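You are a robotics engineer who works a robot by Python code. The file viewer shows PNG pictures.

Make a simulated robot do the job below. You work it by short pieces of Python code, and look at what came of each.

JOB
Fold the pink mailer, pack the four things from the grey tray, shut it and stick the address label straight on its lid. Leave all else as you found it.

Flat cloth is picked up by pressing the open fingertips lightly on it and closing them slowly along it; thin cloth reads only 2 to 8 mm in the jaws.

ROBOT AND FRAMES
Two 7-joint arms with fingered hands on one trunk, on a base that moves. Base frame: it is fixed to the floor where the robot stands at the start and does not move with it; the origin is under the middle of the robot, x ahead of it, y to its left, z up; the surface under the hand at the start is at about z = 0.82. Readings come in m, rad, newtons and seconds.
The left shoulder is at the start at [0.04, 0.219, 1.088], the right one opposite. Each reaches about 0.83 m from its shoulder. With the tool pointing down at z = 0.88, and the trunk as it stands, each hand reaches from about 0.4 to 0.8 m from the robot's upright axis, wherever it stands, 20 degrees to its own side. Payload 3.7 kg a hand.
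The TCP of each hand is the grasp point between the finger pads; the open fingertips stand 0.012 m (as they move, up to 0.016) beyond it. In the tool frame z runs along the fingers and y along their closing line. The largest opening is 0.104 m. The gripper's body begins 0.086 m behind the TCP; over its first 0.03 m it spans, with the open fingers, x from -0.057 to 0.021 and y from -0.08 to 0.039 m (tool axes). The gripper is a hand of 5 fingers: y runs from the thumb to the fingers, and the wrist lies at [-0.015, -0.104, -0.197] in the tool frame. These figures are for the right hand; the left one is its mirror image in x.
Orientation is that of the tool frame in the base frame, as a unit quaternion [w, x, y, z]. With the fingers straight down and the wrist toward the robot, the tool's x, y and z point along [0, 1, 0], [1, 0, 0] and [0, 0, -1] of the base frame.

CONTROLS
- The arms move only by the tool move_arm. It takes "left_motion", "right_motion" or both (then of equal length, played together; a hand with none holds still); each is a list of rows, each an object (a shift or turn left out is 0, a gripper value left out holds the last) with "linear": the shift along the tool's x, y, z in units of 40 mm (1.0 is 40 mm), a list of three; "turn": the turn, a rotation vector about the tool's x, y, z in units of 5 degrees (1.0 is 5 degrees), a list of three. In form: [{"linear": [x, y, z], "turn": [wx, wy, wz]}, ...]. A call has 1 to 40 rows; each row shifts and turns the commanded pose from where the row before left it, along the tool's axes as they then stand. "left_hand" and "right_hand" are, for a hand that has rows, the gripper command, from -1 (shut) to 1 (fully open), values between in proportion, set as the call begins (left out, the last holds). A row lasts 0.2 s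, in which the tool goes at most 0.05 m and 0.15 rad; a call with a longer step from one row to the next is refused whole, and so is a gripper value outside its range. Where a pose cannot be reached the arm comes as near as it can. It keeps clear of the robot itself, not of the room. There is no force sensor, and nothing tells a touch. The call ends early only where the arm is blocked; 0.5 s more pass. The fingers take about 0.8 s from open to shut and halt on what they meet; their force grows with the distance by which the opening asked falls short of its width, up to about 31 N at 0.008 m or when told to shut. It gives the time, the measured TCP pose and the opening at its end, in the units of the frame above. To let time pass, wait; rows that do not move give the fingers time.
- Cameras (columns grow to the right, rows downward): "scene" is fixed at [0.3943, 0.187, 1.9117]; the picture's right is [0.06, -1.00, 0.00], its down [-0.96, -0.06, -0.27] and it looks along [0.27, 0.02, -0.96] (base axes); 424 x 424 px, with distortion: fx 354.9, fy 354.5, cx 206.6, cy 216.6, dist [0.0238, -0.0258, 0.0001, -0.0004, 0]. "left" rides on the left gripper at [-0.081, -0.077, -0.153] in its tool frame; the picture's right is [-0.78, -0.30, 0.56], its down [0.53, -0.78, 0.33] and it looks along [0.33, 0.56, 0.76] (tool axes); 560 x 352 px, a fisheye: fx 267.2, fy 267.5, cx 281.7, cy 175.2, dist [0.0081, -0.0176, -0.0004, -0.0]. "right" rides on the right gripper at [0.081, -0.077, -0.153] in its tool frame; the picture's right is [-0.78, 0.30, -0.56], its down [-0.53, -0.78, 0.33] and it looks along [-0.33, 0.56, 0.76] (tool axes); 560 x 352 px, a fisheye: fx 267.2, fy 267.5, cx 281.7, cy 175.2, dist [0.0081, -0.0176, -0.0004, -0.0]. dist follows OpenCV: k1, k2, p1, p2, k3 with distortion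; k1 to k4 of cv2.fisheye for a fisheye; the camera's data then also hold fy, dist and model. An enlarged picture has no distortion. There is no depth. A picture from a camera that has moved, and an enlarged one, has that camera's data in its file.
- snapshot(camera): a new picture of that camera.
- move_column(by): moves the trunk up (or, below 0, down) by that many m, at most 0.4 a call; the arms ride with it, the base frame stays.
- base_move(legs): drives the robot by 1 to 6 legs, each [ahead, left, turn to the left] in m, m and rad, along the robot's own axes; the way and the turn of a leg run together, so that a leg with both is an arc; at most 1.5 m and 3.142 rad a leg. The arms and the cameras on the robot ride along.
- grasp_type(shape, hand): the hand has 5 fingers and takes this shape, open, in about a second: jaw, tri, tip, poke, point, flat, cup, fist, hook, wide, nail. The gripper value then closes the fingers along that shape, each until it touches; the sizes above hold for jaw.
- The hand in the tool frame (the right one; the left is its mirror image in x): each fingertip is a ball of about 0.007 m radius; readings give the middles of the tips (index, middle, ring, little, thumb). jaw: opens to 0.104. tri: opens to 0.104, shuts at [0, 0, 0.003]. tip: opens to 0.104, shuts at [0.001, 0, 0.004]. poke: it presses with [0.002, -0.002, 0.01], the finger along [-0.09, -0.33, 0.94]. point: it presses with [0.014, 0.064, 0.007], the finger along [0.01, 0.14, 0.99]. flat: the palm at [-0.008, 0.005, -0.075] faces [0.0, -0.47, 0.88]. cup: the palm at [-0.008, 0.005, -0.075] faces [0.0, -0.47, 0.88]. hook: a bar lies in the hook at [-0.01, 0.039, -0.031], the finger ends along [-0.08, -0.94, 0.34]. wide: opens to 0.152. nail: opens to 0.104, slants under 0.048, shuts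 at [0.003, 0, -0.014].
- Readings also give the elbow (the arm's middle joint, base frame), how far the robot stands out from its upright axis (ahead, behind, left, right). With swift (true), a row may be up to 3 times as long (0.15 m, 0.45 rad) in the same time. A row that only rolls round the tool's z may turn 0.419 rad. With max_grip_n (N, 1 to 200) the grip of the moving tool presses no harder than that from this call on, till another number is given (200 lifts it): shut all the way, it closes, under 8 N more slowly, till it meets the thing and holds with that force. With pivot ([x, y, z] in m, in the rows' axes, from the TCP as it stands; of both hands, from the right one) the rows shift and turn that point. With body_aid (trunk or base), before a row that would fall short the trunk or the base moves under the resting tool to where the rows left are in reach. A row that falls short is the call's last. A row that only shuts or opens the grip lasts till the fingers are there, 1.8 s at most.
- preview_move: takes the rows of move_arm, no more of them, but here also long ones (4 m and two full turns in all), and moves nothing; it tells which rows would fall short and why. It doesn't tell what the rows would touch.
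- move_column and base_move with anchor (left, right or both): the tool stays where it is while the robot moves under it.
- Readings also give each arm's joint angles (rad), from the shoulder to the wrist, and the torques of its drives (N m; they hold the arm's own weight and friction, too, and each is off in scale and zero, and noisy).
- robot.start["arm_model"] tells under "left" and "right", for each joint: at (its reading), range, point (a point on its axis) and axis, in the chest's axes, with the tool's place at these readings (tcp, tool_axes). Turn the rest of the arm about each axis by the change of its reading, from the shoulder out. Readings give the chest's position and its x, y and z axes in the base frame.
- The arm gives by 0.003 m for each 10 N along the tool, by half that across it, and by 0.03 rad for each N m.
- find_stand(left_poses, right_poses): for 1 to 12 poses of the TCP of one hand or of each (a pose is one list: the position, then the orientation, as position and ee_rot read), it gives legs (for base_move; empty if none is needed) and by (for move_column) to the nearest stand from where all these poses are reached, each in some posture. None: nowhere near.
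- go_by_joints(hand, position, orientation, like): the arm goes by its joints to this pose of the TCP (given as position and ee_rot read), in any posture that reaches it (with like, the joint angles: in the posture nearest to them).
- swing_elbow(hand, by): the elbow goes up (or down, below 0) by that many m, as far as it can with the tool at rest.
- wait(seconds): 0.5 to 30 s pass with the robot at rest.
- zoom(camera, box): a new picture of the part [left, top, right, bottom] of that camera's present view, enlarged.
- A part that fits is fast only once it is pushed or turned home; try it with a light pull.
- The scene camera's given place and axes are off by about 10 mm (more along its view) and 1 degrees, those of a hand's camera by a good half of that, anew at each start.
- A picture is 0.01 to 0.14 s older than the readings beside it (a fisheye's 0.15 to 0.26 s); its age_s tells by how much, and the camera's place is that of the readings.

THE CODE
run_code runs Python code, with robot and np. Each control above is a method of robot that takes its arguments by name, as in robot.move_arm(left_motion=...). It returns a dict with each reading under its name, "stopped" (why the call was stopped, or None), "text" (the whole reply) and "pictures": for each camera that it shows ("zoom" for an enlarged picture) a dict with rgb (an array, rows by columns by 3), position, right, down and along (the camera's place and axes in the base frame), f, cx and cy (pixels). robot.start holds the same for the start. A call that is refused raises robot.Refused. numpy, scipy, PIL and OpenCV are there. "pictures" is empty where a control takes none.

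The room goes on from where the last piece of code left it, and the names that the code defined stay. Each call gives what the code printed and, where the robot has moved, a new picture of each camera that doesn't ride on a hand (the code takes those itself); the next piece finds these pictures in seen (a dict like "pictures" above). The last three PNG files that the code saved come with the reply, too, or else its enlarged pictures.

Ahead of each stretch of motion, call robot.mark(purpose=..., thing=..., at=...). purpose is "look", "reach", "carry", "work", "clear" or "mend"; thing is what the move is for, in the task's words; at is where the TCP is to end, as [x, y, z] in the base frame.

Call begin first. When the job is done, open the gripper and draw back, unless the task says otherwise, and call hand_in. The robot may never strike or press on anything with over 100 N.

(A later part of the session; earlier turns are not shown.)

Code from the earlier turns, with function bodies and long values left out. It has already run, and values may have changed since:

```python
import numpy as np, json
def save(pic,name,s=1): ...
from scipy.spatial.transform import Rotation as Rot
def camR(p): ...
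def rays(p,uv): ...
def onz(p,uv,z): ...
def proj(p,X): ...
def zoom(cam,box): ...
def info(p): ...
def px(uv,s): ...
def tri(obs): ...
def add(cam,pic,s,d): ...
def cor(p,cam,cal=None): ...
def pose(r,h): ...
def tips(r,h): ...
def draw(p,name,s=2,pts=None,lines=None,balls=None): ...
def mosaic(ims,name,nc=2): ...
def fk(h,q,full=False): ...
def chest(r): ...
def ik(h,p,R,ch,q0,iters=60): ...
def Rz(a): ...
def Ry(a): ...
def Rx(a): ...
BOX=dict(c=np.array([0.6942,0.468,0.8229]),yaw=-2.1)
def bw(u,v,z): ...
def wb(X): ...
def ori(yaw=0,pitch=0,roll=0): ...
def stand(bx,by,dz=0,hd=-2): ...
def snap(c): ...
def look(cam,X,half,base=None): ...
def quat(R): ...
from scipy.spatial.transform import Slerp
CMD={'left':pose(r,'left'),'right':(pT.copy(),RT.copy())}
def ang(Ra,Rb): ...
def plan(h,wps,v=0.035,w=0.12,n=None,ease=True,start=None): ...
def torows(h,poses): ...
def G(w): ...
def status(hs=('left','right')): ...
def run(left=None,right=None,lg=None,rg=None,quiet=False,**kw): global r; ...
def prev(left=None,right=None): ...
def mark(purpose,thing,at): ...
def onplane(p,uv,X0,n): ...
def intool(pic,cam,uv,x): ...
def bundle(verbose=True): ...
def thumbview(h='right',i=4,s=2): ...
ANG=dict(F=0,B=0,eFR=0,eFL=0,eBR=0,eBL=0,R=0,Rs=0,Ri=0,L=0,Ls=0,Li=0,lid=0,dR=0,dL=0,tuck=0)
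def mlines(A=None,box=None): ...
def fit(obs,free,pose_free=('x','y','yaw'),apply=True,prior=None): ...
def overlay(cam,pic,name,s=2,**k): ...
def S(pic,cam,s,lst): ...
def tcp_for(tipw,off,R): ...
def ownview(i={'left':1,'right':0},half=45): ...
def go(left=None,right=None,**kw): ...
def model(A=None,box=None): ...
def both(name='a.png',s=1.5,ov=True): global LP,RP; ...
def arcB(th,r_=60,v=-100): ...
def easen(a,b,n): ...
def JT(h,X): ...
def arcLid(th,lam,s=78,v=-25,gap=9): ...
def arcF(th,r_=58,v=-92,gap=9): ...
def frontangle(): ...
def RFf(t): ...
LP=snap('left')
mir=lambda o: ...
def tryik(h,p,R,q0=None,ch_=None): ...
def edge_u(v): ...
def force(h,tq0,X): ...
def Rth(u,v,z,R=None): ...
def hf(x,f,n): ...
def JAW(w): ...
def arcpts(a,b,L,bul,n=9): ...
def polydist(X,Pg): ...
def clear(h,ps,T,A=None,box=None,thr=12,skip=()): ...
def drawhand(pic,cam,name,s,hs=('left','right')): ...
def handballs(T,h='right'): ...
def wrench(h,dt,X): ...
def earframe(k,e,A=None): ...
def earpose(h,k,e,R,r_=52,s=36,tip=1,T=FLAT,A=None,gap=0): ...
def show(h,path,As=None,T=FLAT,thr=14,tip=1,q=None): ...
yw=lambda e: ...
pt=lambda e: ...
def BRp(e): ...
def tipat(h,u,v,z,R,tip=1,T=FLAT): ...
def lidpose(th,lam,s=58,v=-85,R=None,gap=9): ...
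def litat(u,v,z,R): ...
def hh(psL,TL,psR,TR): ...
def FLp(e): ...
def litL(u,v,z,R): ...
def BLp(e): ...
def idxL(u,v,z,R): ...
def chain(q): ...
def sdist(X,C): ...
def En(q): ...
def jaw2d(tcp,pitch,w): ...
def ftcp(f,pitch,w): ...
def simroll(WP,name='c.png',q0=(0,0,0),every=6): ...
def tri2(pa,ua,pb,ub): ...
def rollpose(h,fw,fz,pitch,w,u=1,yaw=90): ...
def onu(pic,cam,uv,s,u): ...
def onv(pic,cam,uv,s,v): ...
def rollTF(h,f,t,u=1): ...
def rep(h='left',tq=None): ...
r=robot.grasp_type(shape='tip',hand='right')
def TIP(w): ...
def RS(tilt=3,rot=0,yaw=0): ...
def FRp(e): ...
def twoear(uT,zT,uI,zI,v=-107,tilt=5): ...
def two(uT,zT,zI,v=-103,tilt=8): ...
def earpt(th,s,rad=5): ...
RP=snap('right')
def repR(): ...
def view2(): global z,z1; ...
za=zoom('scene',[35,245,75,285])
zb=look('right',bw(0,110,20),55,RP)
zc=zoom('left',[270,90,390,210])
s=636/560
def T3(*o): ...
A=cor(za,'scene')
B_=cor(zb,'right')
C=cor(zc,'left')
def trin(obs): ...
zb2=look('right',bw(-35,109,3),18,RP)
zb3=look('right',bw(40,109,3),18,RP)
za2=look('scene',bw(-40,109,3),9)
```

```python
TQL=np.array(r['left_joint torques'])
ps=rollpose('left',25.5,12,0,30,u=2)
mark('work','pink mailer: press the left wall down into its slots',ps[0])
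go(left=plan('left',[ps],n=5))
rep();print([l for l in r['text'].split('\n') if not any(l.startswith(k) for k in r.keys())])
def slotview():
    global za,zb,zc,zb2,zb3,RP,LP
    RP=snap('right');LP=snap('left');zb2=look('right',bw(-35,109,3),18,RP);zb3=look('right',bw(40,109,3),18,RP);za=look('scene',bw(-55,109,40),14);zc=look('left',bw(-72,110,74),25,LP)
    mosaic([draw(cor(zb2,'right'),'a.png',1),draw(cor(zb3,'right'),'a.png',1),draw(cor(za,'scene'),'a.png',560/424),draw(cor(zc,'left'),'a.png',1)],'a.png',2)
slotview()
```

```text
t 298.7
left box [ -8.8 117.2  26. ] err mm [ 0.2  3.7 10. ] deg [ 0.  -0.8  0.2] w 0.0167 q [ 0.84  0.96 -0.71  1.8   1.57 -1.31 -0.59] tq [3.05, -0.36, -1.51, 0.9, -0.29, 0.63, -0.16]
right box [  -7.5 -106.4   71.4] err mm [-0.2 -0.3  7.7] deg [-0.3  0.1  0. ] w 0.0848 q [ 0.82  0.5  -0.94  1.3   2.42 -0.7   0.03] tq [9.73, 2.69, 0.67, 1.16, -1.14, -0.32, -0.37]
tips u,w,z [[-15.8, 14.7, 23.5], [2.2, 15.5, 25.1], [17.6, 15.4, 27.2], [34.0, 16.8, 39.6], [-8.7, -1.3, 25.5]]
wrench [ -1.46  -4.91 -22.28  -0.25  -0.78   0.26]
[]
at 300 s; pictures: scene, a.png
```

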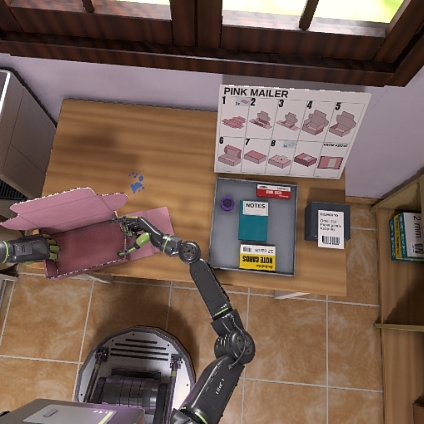

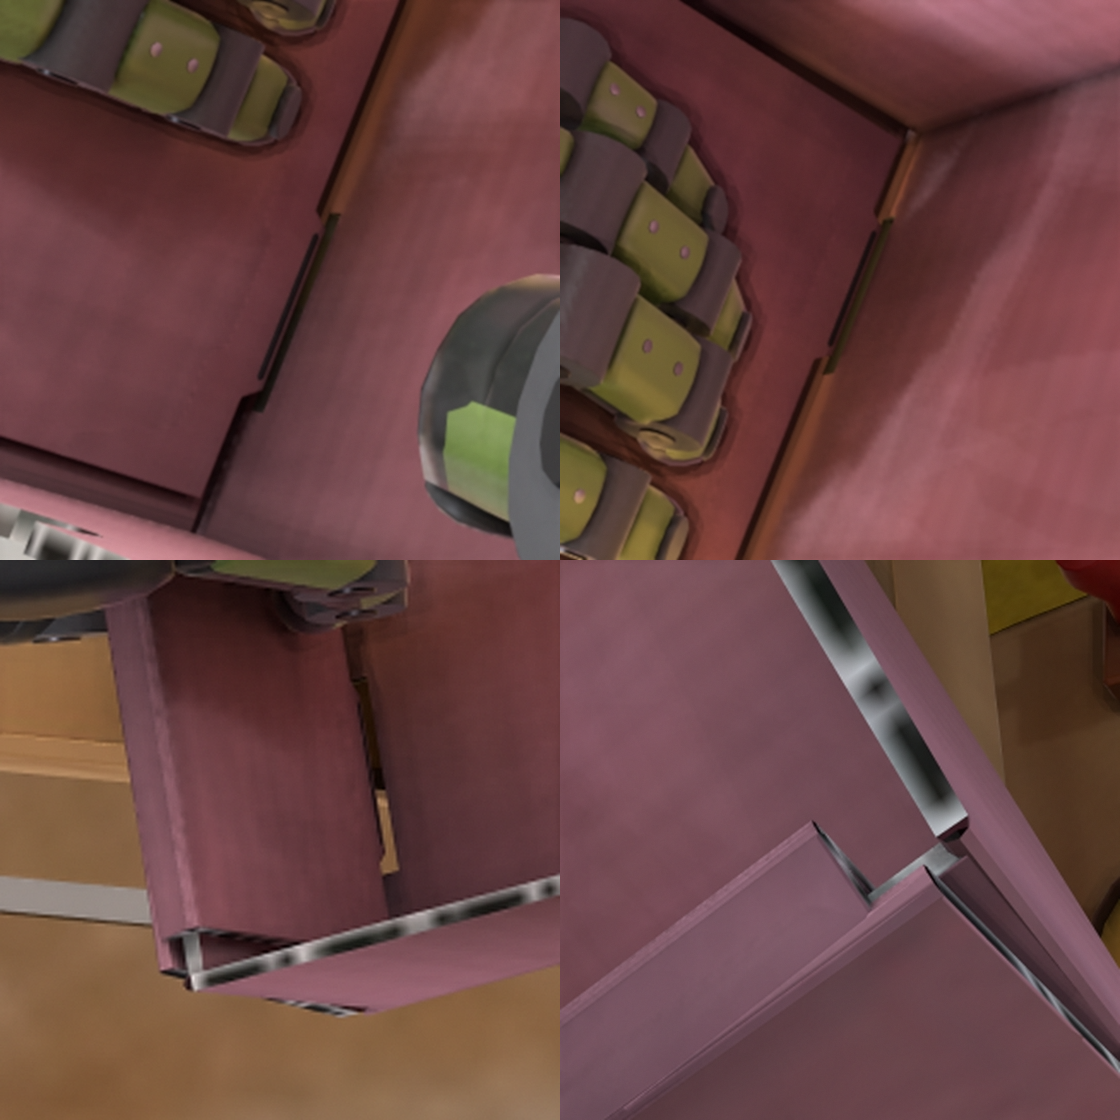

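```python
zb2=look('right',bw(-40,109,2),9,RP);za2=look('scene',bw(-40,109,2),7)
print(np.round(wb(RP['position'])),np.round(wb(za2['position'])),zb2['f'],za2['f'])
def enh(p,name,s,g=1.0):
    a=np.asarray(p['rgb']).astype(float);a=np.clip((a-a.min())/(np.percentile(a,99.5)-a.min()),0,1)**g*255
    return draw({**p,'rgb':a},name,s)
mosaic([enh(cor(zb2,'right'),'a.png',1.5,0.7),enh(cor(za2,'scene'),'a.png',840/424,0.7)],'a.png',2)
print(np.round(wb(model()['slotLn']),1),np.round(wb(model()['slotLf']),1))
```

```text
[ -86. -255.  159.] [-295. -291. 1088.] 2089.1 5502.8
[[-54.5 109.6   0. ]
 [-23.9 109.6   0. ]] [[ 54.5 109.6   0. ]
 [ 23.9 109.6   0. ]]
at 302 s; pictures: a.png
```

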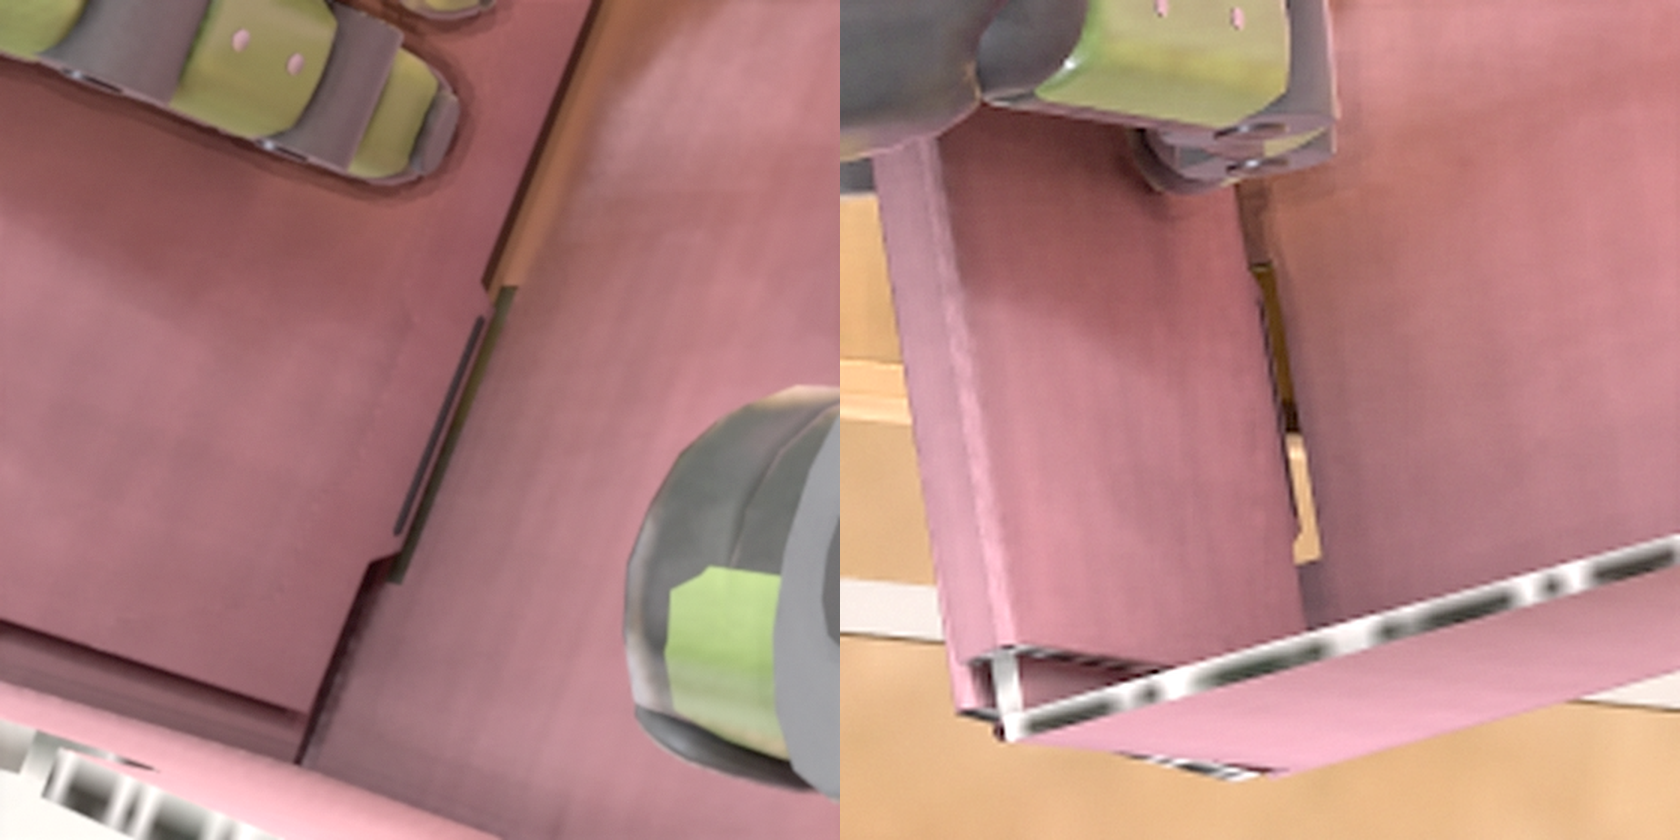

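```python
ps=rollpose('left',25.5,0,0,30,u=2)
go(left=plan('left',[ps],n=4))
rep();print([l for l in r['text'].split('\n') if not any(l.startswith(k) for k in r.keys())])
def slot2(u=-40,v=109,cam='right'):
    global zb2,za2
    zb2=look(cam,bw(u,v,2),9);za2=look('scene',bw(u,v,2),7)
    mosaic([enh(cor(zb2,cam),'a.png',1.5,0.7),enh(cor(za2,'scene'),'a.png',840/424,0.7)],'a.png',2)
slot2()
```

```text
t 305.5
left box [ -9.4 115.6  20.2] err mm [-0.4  2.1 16.2] deg [-0.2 -1.1  0.2] w 0.0173 q [ 0.82  0.96 -0.72  1.8   1.56 -1.29 -0.6 ] tq [-1.44, -0.27, -3.04, -0.17, -0.68, 0.3, -0.25]
right box [  -8.  -106.3   71.7] err mm [-0.7 -0.1  8. ] deg [-0.2  0.3  0.1] w 0.0888 q [ 0.82  0.5  -0.95  1.3   2.42 -0.7   0.03] tq [9.74, 2.85, 1.04, 1.31, -1.1, -0.45, -0.48]
tips u,w,z [[-16.4, 16.3, 17.7], [1.6, 17.1, 19.4], [16.9, 17.0, 21.6], [33.3, 18.3, 34.0], [-9.3, 0.3, 19.7]]
wrench [ -3.29  -2.08 -31.59  -1.55  -1.28   0.5 ]
[]
at 306 s; pictures: scene, a.png
```

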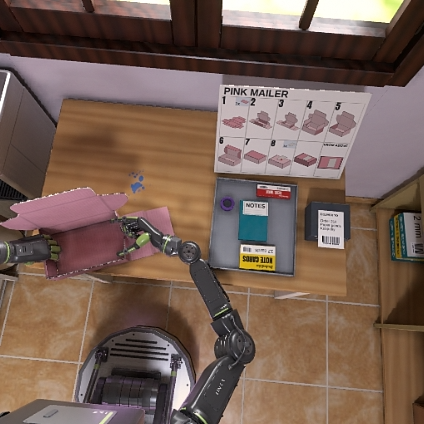

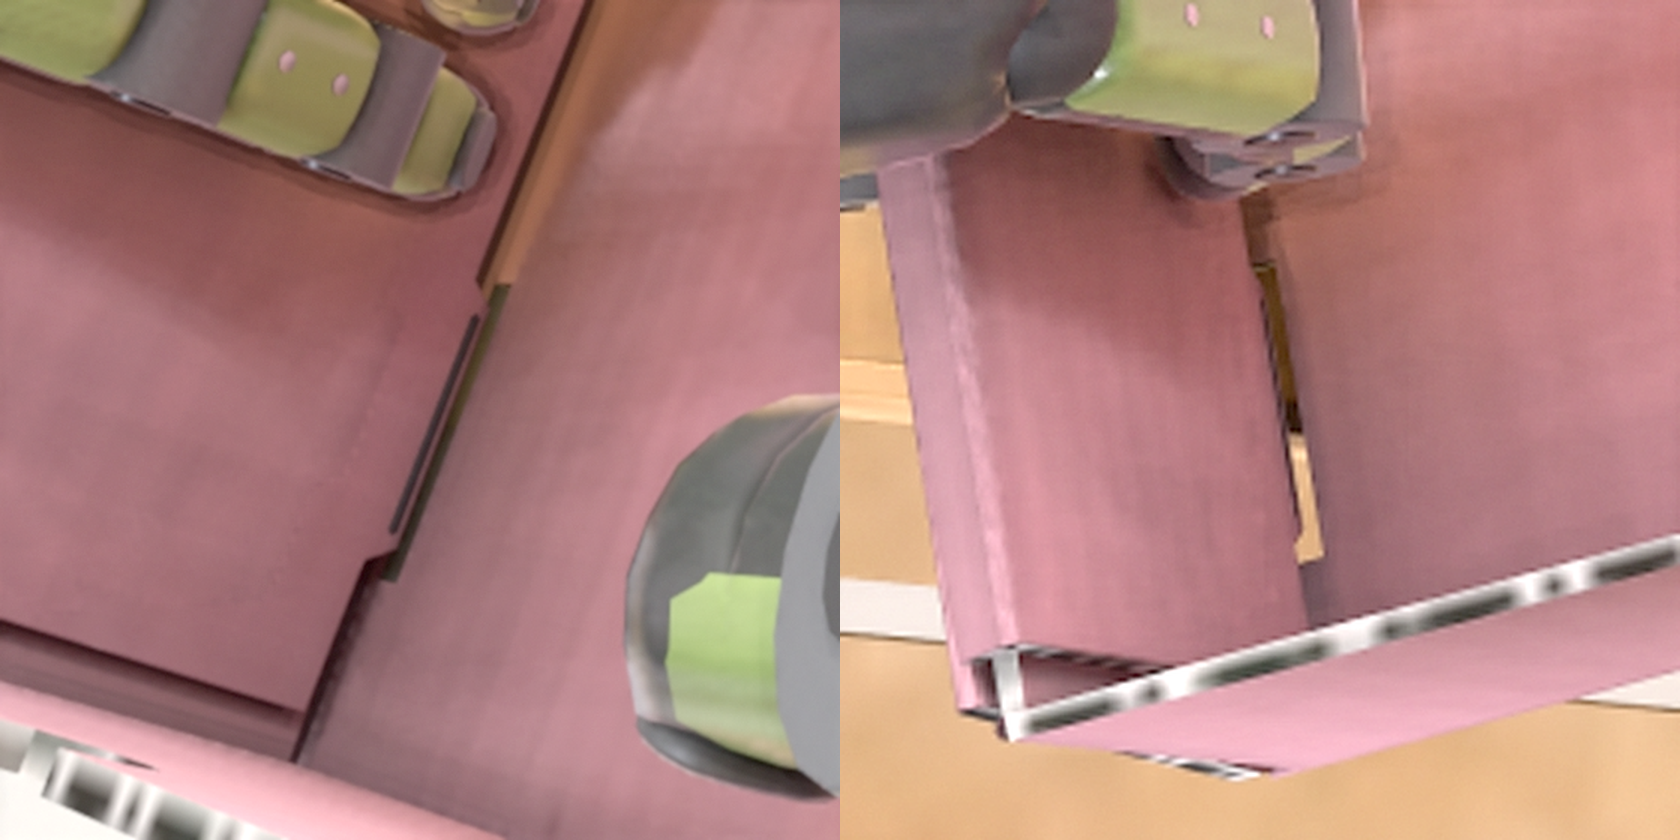

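```python
LP=snap('left');zc=look('left',bw(-73,110,74),14,LP);zb=look('right',bw(-73,110,72),9);za=look('scene',bw(-73,110,72),5)
mosaic([enh(cor(zc,'left'),'a.png',1,0.8),enh(cor(zb,'right'),'a.png',1,0.7),enh(cor(za,'scene'),'a.png',560/424,0.8)],'a.png',3)
print(np.round(wb(LP['position'])))
```

```text
[-93. 194. 170.]
at 309 s; pictures: a.png
```

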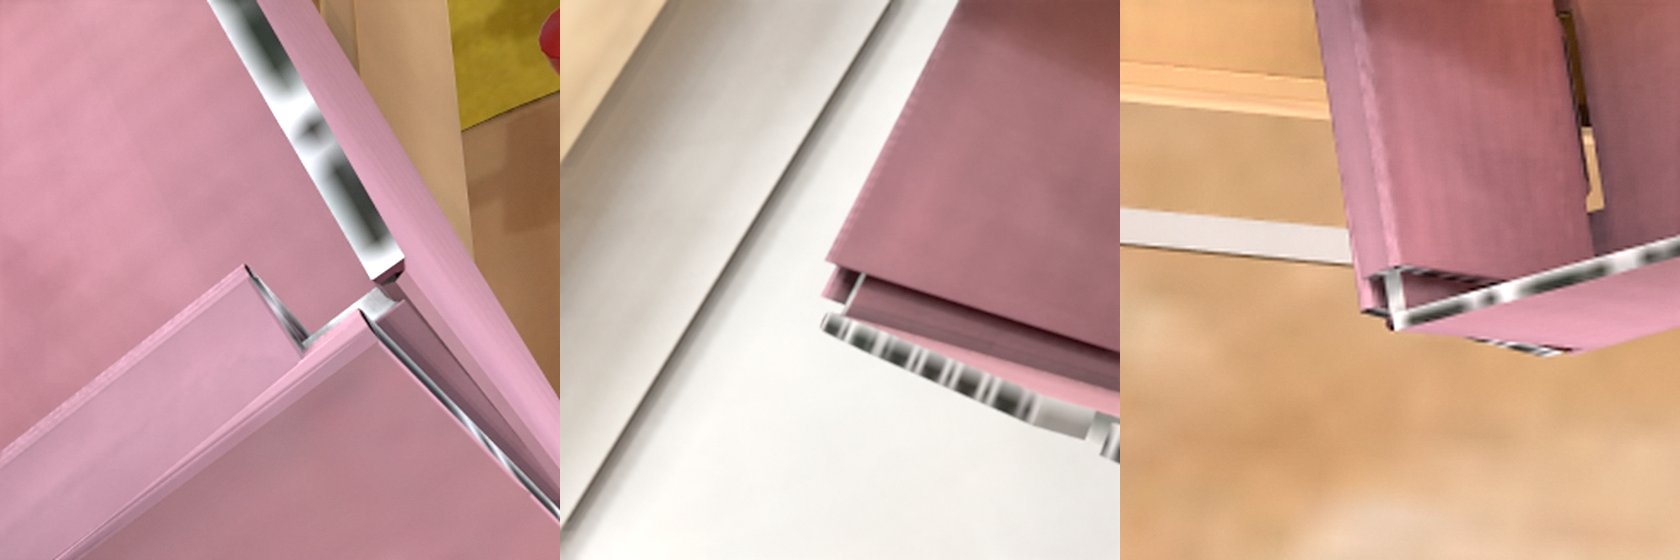

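```python
A=cor(za,'scene');B_=cor(zb,'right');C=cor(zc,'left');k=560/424
print('spine inner',trin([(A,px((273,266),k)),(B_,(267,260)),(C,(246,266))]))
print('spine outer',trin([(A,px((251,279),k)),(C,(303,347))]))
print('outer top',trin([(A,px((241,308),k)),(B_,(261,295)),(C,(361,311))]))
print('F top outer',trin([(A,px((274,330),k)),(B_,(260,323)),(C,(403,261))]))
print('F top inner',trin([(A,px((272,318),k)),(B_,(268,313)),(C,(373,281))]))
for nm,p,uv in(('si',C,(246,266)),('so',C,(303,347)),('ot',C,(361,311))):
    d=rays(p,np.array(uv,float))[0];o=p['position'];print(nm,np.round(wb(o),1),np.round(Rz(BOX['yaw']).T@d,4))
```

```text
spine inner (array([-72. , 108.7,  75.6]), [0.2, 0.1, 0.2])
spine outer (array([-72. , 113.4,  71.7]), [0.3, 0.3])
outer top (array([-76.1, 114.9,  72.8]), [0.1, 0.1, 0.1])
F top outer (array([-79.6, 111.9,  71.3]), [0.7, 0.5, 0.4])
F top inner (array([-77.8, 111.8,  71.2]), [0.6, 0.3, 0.6])
si [-92.6 197.8 167.5] [ 0.1602 -0.687  -0.7088]
so [-92.6 197.8 167.5] [ 0.1611 -0.653  -0.74  ]
ot [-92.6 197.8 167.5] [ 0.1303 -0.6539 -0.7453]
at 309 s; pictures: none, as the robot has not moved
```

```python
BOX['c']=bw(-0.5,-2,0)
Rp=ori(15,30);POK=np.array([0.0026,0.0003,0.0034])
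def pokeat(u,v,z,R=None,h='right'):
    R=Rp if R is None else R;return (tcp_for(bw(u,v,z),POK*([-1,1,1] if h=='left' else 1),R),R)
lift=two(-62,100,100,-104,4)
wps=[(bw(-50,-50,135),Slerp([0,1],Rot.from_matrix([lift[1],Rp]))(0.45).as_matrix()),pokeat(-75,70,125),pokeat(-57,110.5,95)]
P2=plan('right',wps,start=lift);print(len(P2),prev(right=plan('right',[lift])+P2))
p,R=CMD['left'];Lrel=(pose(r,'left')[0]+[0,0,-0.009],R)
mark('clear','pink mailer: let go of the right ears',lift[0])
go(right=plan('right',[lift],n=3),left=plan('left',[Lrel],n=3))
r=robot.grasp_type(shape='poke',hand='right');print(r['right_fingertips']);view2()
```

```text
20 rows: every row is in reach
right fingertips at the last pose, as now bent (base frame): [[0.53, 0.664, 0.942], [0.475, 0.616, 0.96], [0.478, 0.599, 0.965], [0.48, 0.588, 0.971], [0.455, 0.615, 0.893]]
18 every row is in reach
right fingertips at the last pose, as now bent (base frame): [[0.53, 0.664, 0.942], [0.475, 0.616, 0.96], [0.478, 0.599, 0.965], [0.48, 0.588, 0.971], [0.455, 0.615, 0.893]]
t 312.3
left box [ -8.8 117.7  20.4] err mm [0.1 0.1 9.2] deg [-0.  -0.6  0.1] w 0.017 q [ 0.82  0.96 -0.71  1.8   1.57 -1.3  -0.6 ] tq [4.74, 1.4, 0.13, 0.69, -0.41, 0.25, -0.23]
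right box [  -3.8 -104.2  100.5] err mm [-1.   1.9  0.8] deg [-0.1  0.1  0.1] w 0.0912 q [ 0.88  0.53 -0.96  1.35  2.38 -0.67  0.12] tq [14.84, 1.47, 6.0, 3.14, 0.68, 0.18, 0.05]
[[0.0038, -0.0015, 0.0011], [-0.0094, -0.004, -0.0431], [-0.0253, -0.0073, -0.0529], [-0.0377, -0.0083, -0.0573], [0.0151, 0.0019, -0.037]]
at 314 s; pictures: scene, a.png
```

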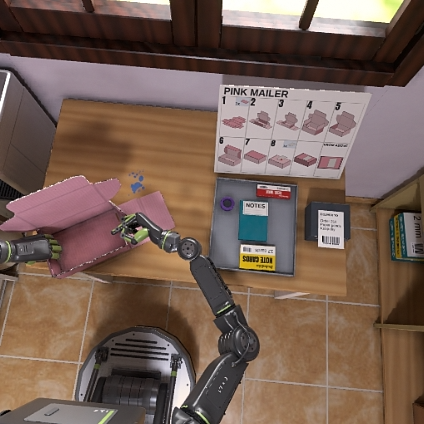

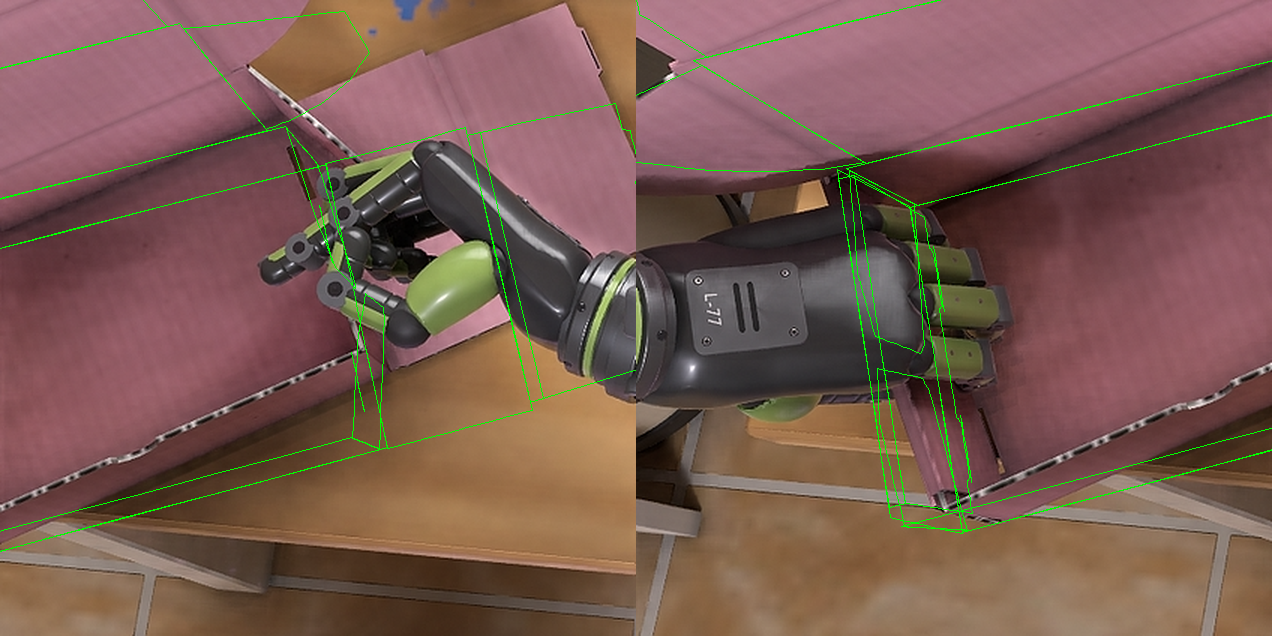

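```python
both('b.png',1.5,False);status();rep()
z=zoom('scene',[70,180,180,290]);z1=zoom('scene',[10,205,100,295])
mosaic([draw(cor(z,'scene'),'a.png',2),draw(cor(z1,'scene'),'a.png',2)],'a.png',2)
```

```text
left box [ -8.8 115.1  18.7] err mm [ 0.1 -2.6  7.5] deg [-0.2 -0.6 -0. ] w 0.017 q [ 0.82  0.96 -0.72  1.8   1.57 -1.3  -0.6 ] tq [4.86, 3.89, 0.45, 0.18, -0.72, -0.79, -0.28]
right box [  -2.7 -105.1  100.6] err mm [0.1 1.  0.9] deg [-0.1  0.1  0.1] w 0.0001 q [ 0.89  0.53 -0.97  1.35  2.37 -0.66  0.12] tq [15.06, 2.11, 5.79, 3.29, 0.56, 0.08, 0.03]
tips u,w,z [[-13.4, 20.9, 16.4], [3.8, 19.2, 18.2], [18.1, 17.1, 19.9], [33.9, 19.0, 32.1], [-9.3, 2.4, 19.5]]
wrench [ -1.84   5.01 -15.22  -0.03  -0.56  -0.08]
at 314 s; pictures: b.png, a.png
```

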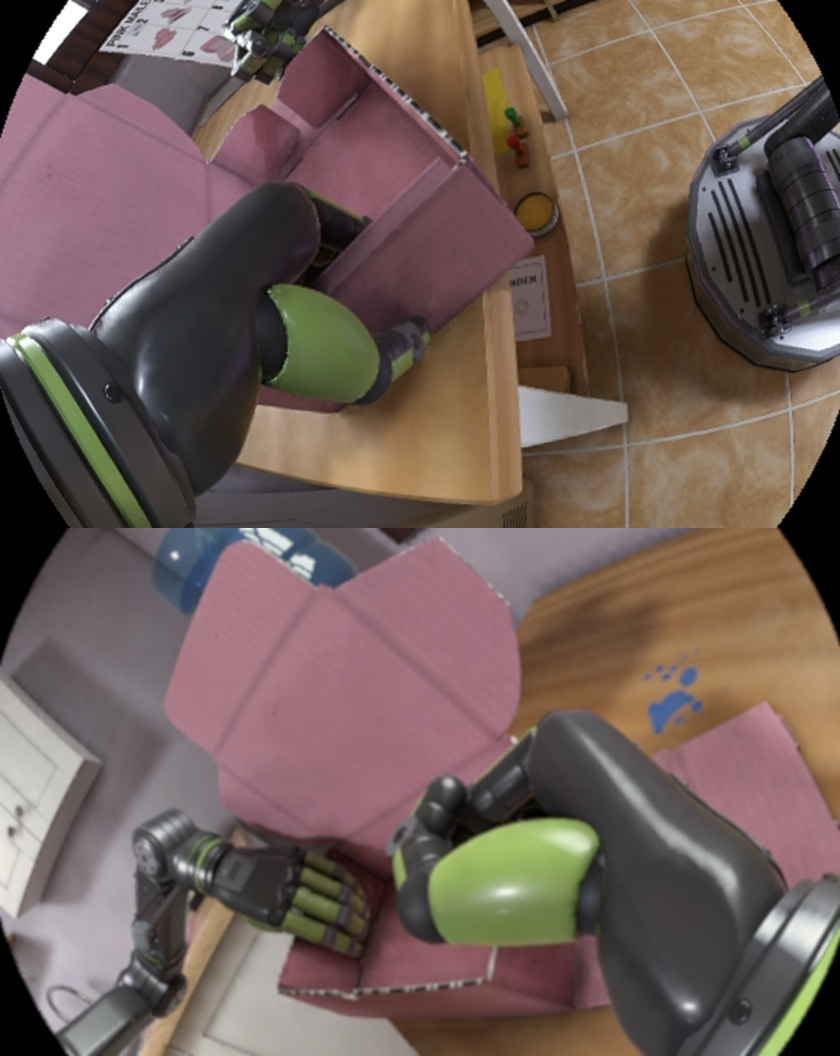

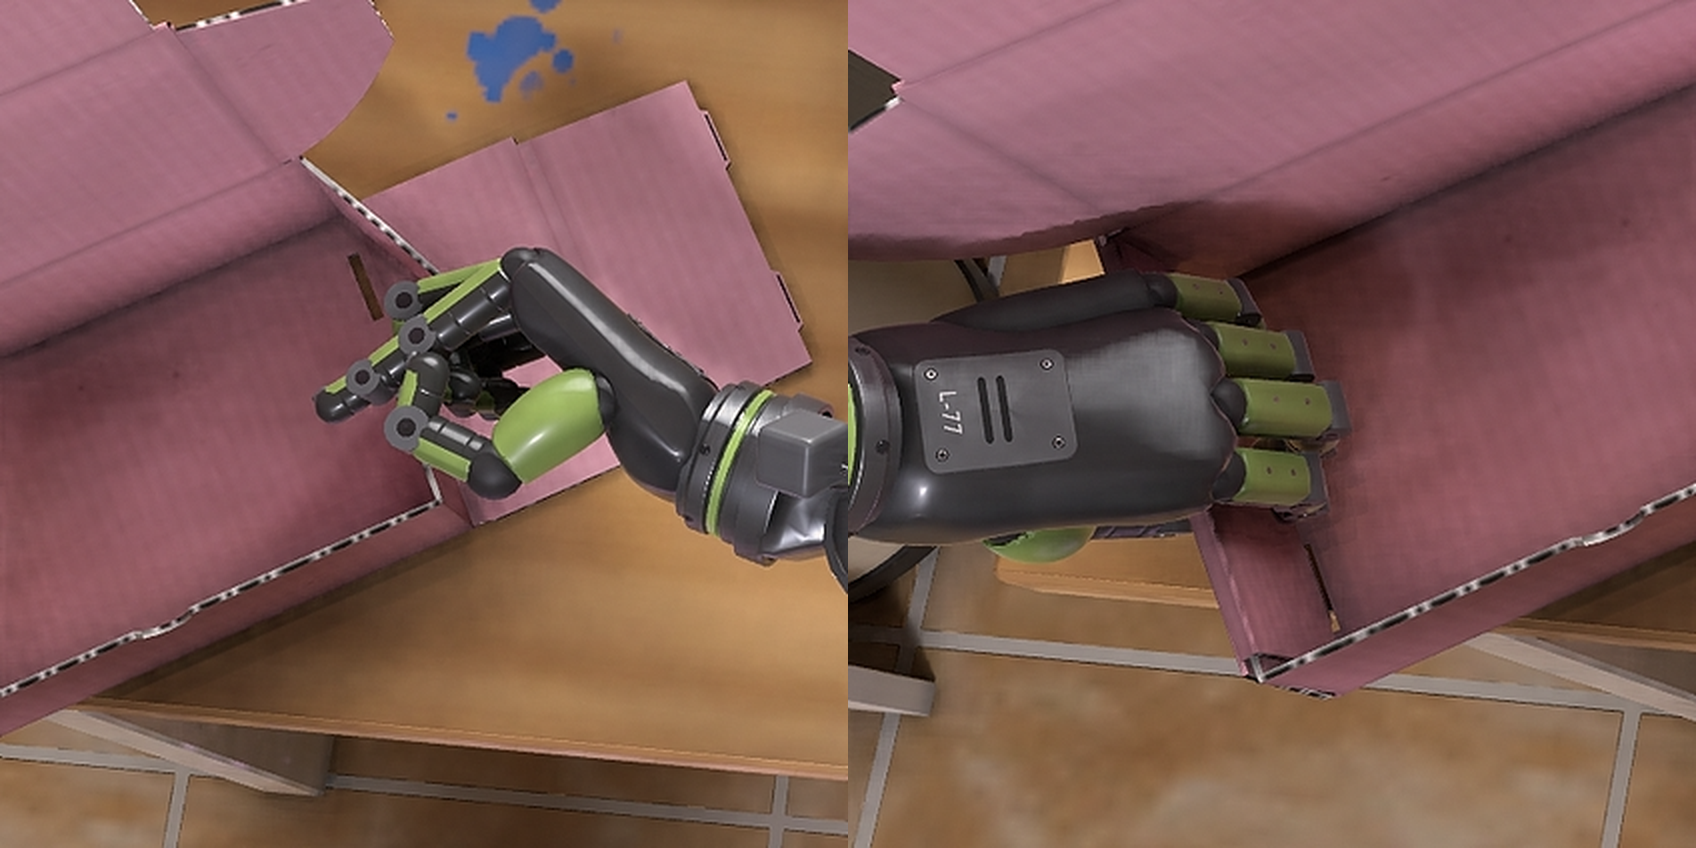

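```python
BOX['yaw']=28;BOX['c']=np.array([0.598,0.562,0.8233]);ANG.update(eBR=65,eFR=85)
obs=S(z,'scene',2,[((439,501),'F',1),((302,158),'B',1),((515,138),'R',2),((686,81),'Ri',10),((811,363),'Ri',1),((475,526),'R',0)])
obs+=S(z1,'scene',2,[((1260-848,681),'F',2)])
obs+=S(LP,'left',1.5,[((329,29),'F',1),((463,160),'F',2),((534,243),'L',0),((209,163),'B',1)])
fit(obs,['F','B'])
zl=zoom('left',[120,0,260,140]);zc=look('left',bw(-73,110,74),14,LP);za=look('scene',bw(-60,110,50),9);zb2=look('right',bw(-40,109,2),9)
mosaic([overlay('left',zl,'a.png',1),enh(cor(zc,'left'),'a.png',1,0.8),enh(cor(za,'scene'),'a.png',560/424,0.8),enh(cor(zb2,'right'),'a.png',1,0.7)],'a.png',2)
```

```text
{'F': 87.2, 'B': 90.4} {'c': array([0.5997, 0.5586, 0.8233]), 'yaw': np.float64(27.616898936688937)} rms 2.68
at 314 s; pictures: a.png
```

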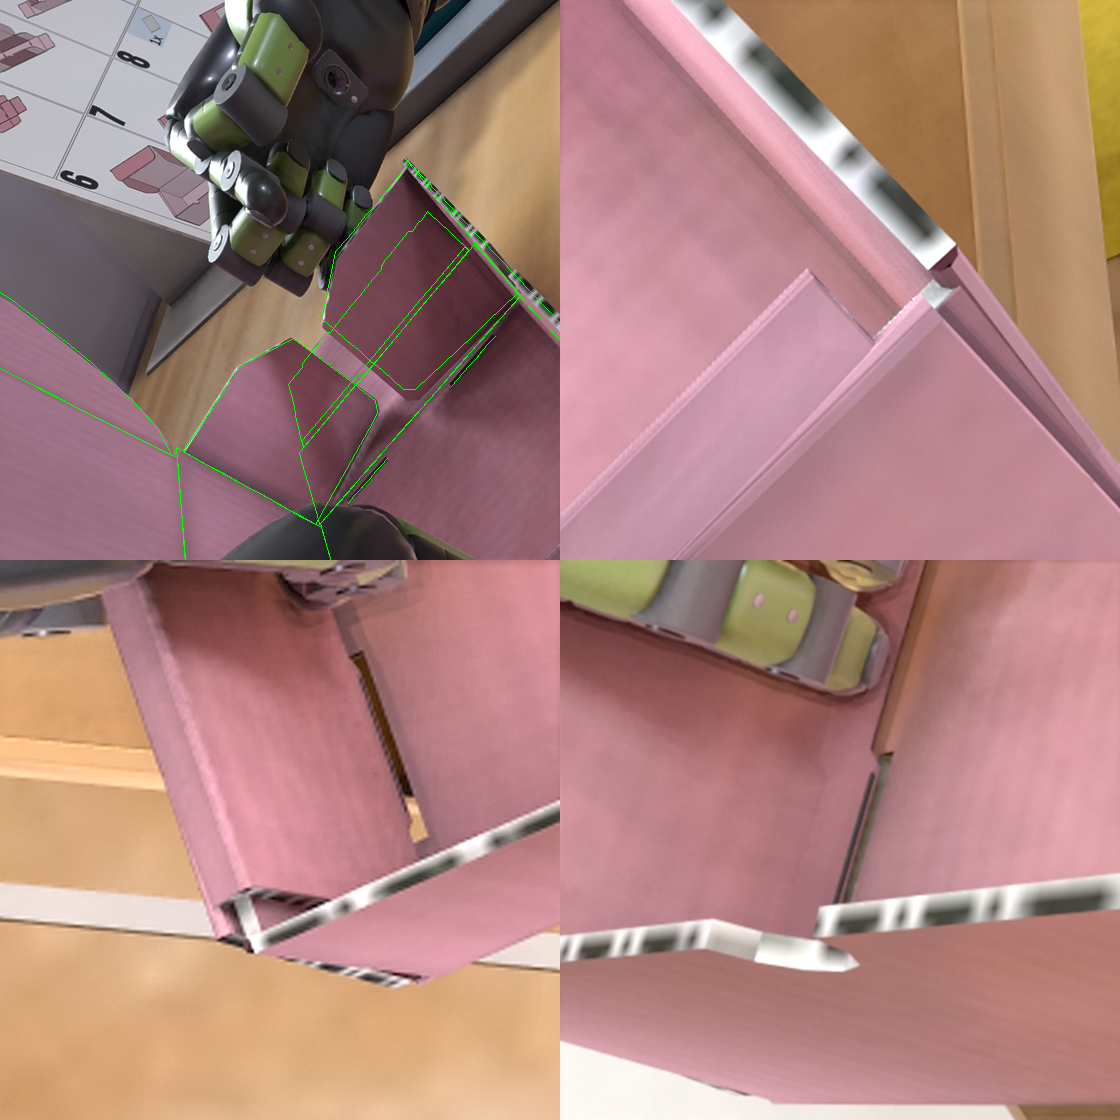

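```python
rep();POK=np.array([0.0038,-0.0015,0.0011])
A=cor(za,'scene');C=cor(zc,'left');print('spine inner',trin([(A,px((250,888-560),560/424)),(C,(808-560,270))]))
Rp=ori(3,28)
wps=[(bw(-45,-85,140),Slerp([0,1],Rot.from_matrix([CMD['right'][1],Rp]))(0.25).as_matrix()),pokeat(-75,55,130),pokeat(-57,111.5,93)]
mark('reach','pink mailer: top of the left wall',wps[-1][0])
go(right=plan('right',wps,v=0.04,w=0.14))
TQR=np.array(r['right_joint torques']);print(np.round(wb(tips(r,'right')),1).tolist())
LP=snap('left');zc=look('left',bw(-60,110,82),45,LP);za=look('scene',bw(-57,110,80),14)
mosaic([draw(cor(zc,'left'),'a.png',1.25,balls=tips(r,'right')[:1]),draw(cor(za,'scene'),'a.png',700/424,balls=tips(r,'right')[:1])],'a.png',2)
```

```text
tips u,w,z [[-16.2, 15.3, 16.4], [1.1, 16.4, 18.2], [15.5, 16.5, 19.9], [30.9, 20.9, 32.1], [-9.2, -2.3, 19.5]]
wrench [ -1.03   5.24 -15.22  -0.12  -0.55  -0.08]
spine inner (array([-72.4, 108.3,  75.2]), [0.4, 0.4])
t 318.3
left box [ -8.6 120.1  18.4] err mm [-0.2 -2.1  7.2] deg [-0.4 -0.5  0.1] w 0.0165 q [ 0.81  0.96 -0.72  1.8   1.56 -1.29 -0.61] tq [4.74, 3.74, 0.47, -0.02, -0.78, -0.88, -0.23]
right box [-55.7 108.3  95.3] err mm [0.3 0.6 0.6] deg [0.1 0.  0.1] w 0.0001 q [ 1.49  0.03 -1.67  1.94  0.32 -1.34  1.54] tq [13.58, -0.44, 6.73, -0.17, -1.0, 0.05, 0.13]
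[[-54.1, 110.6, 92.7], [-80.8, 98.8, 134.4], [-86.5, 81.8, 141.2], [-90.2, 69.5, 145.2], [-77.5, 112.4, 129.7]]
at 318 s; pictures: scene, a.png
```

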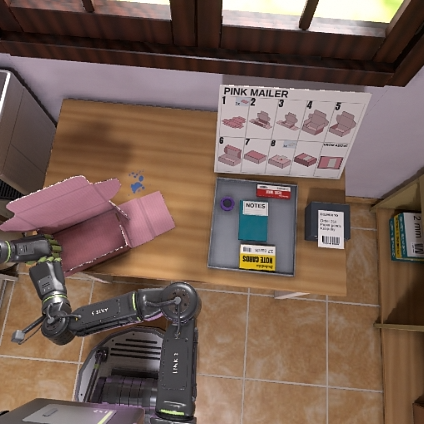

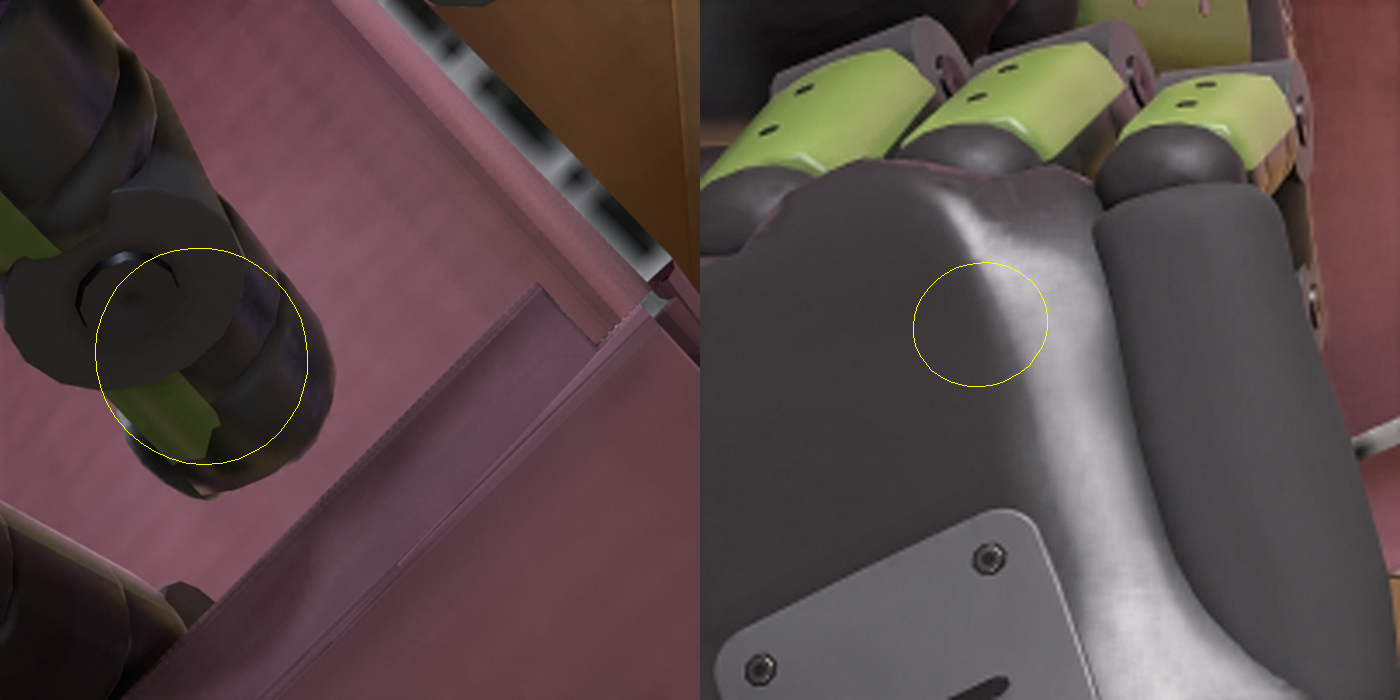

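```python
wps=[pokeat(-56,110,85),pokeat(-56,110,68)]
mark('work','pink mailer: press the left wall top down',wps[-1][0])
go(right=plan('right',wps,v=0.006,n=6))
repR();print([l for l in r['text'].split('\n') if not any(l.startswith(k) for k in r.keys())])
LP=snap('left');zc=look('left',bw(-60,110,78),40,LP);RP=snap('right')
mosaic([draw(cor(zc,'left'),'a.png',1.25,balls=tips(r,'right')[:1]),draw(cor(RP,'right'),'a.png',1.5)],'a.png',2)
```

```text
t 319.9
left box [ -9.3 120.6  19.5] err mm [-1.  -1.6  8.3] deg [-0.2 -0.6  0.1] w 0.0164 q [ 0.83  0.96 -0.72  1.8   1.57 -1.3  -0.6 ] tq [5.41, 3.09, 0.56, 0.75, -0.21, -0.94, -0.09]
right box [-56.9 108.5  80.9] err mm [-1.9  2.2 11.2] deg [ 0.5 -0.7 -0. ] w 0.0001 q [ 1.49  0.03 -1.71  1.94  0.29 -1.33  1.58] tq [6.08, 0.19, -1.11, -0.35, 1.98, 0.1, -0.01]
R tips [[-54.4, 110.7, 79.3], [-79.1, 112.6, 115.0]] wrench [ -0.81  -0.69 -20.33   0.33  -0.79   0.2 ]
[]
at 320 s; pictures: scene, a.png
```

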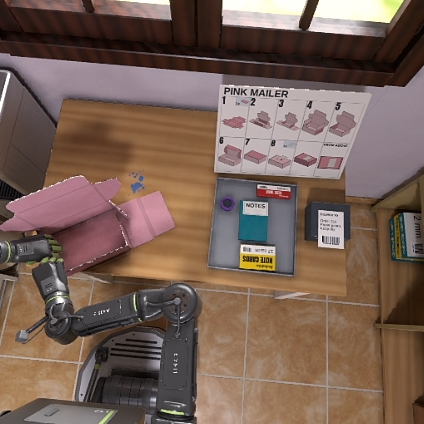

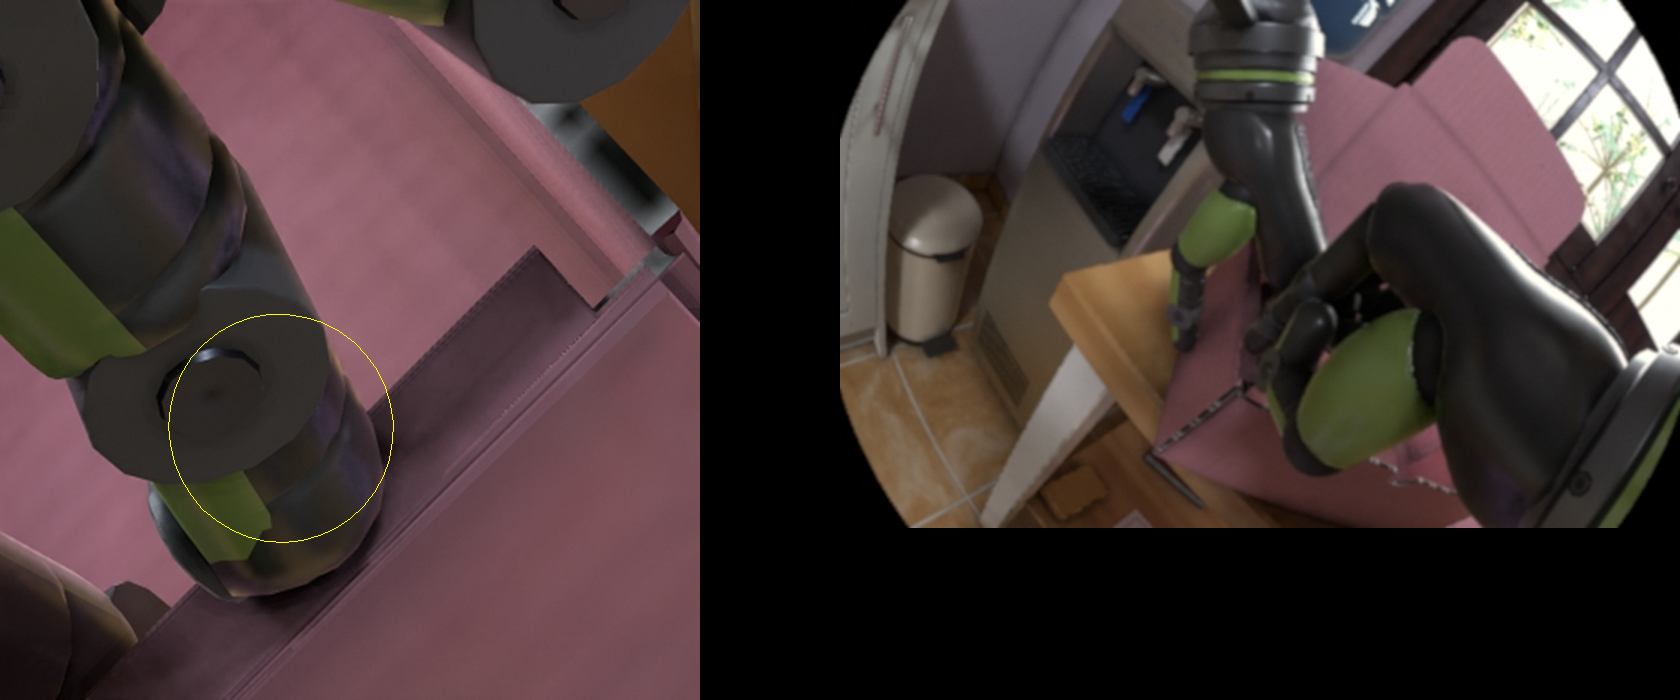

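```python
zb=look('right',bw(-73,110,73),16,RP);zb2=look('right',bw(-45,110,0),25,RP);zc=look('left',bw(-73,110,74),14,LP)
mosaic([enh(cor(zb,'right'),'a.png',1,0.7),enh(cor(zb2,'right'),'a.png',1,0.7),enh(cor(zc,'left'),'a.png',1,0.7)],'a.png',3);print(np.round(wb(RP['position'])))
```

```text
[-202.  181.  177.]
at 320 s; pictures: a.png
```

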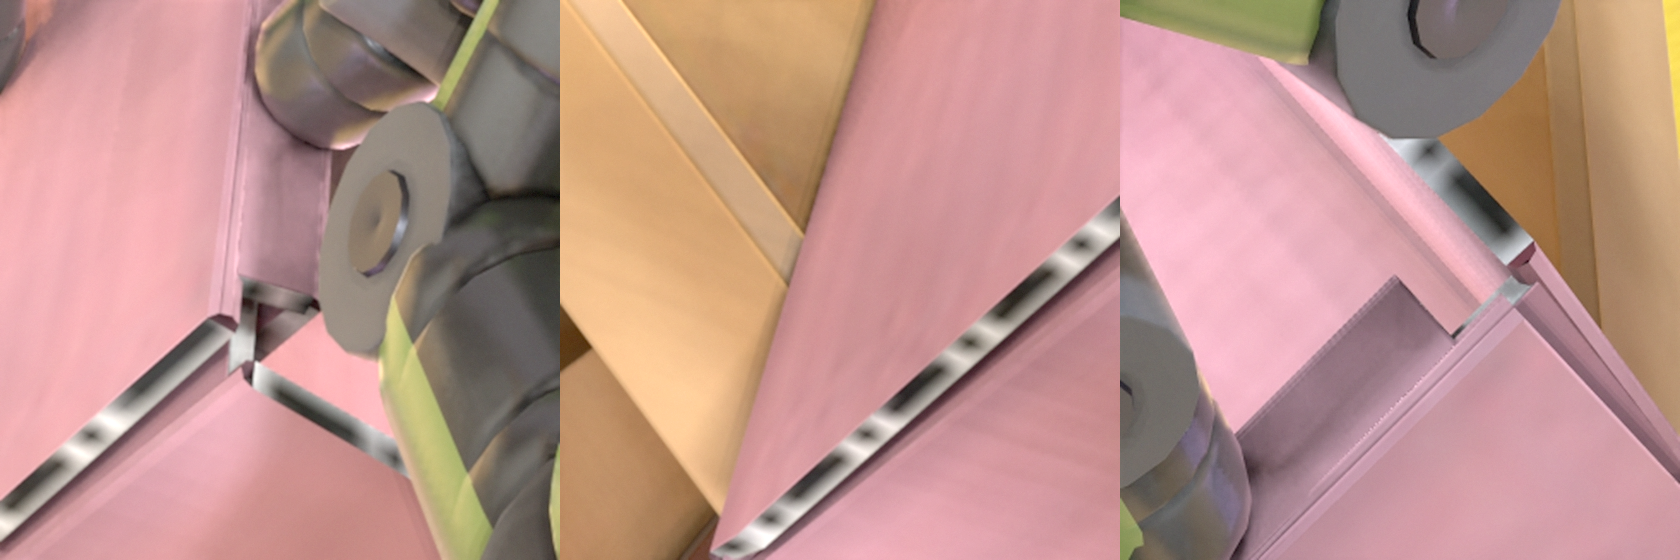

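```python
go(right=plan('right',[pokeat(-55.5,109.3,58)],n=3))
repR();print([l for l in r['text'].split('\n') if not any(l.startswith(k) for k in r.keys())])
def spine(h='right',sg=1):
    global zb
    zb=look(h,bw(-73,110*sg,73),16);zs=look('scene',bw(40,109*sg,2),12)
    mosaic([enh(cor(zb,h),'a.png',1.25,0.7),enh(cor(zs,'scene'),'a.png',700/424,0.7)],'a.png',2)
spine()
```

```text
t 320.9
left box [ -9.6 121.   19.1] err mm [-1.2 -1.3  7.9] deg [-0.1 -0.8  0.2] w 0.0161 q [ 0.83  0.96 -0.72  1.8   1.57 -1.3  -0.6 ] tq [6.24, 2.77, 0.91, 1.31, 0.33, -0.82, -0.05]
right box [-55.7 105.4  78.4] err mm [-1.2 -0.2 18.7] deg [ 1.  -1.4 -0.1] w 0.0001 q [ 1.48  0.03 -1.71  1.94  0.26 -1.32  1.58] tq [1.06, 1.2, -6.4, -1.67, 4.07, 0.02, -0.18]
R tips [[-53.1, 107.6, 76.8], [-78.4, 109.4, 112.2]] wrench [  2.21  -0.79 -34.27   0.3   -0.96   0.26]
[]
at 321 s; pictures: scene, a.png
```

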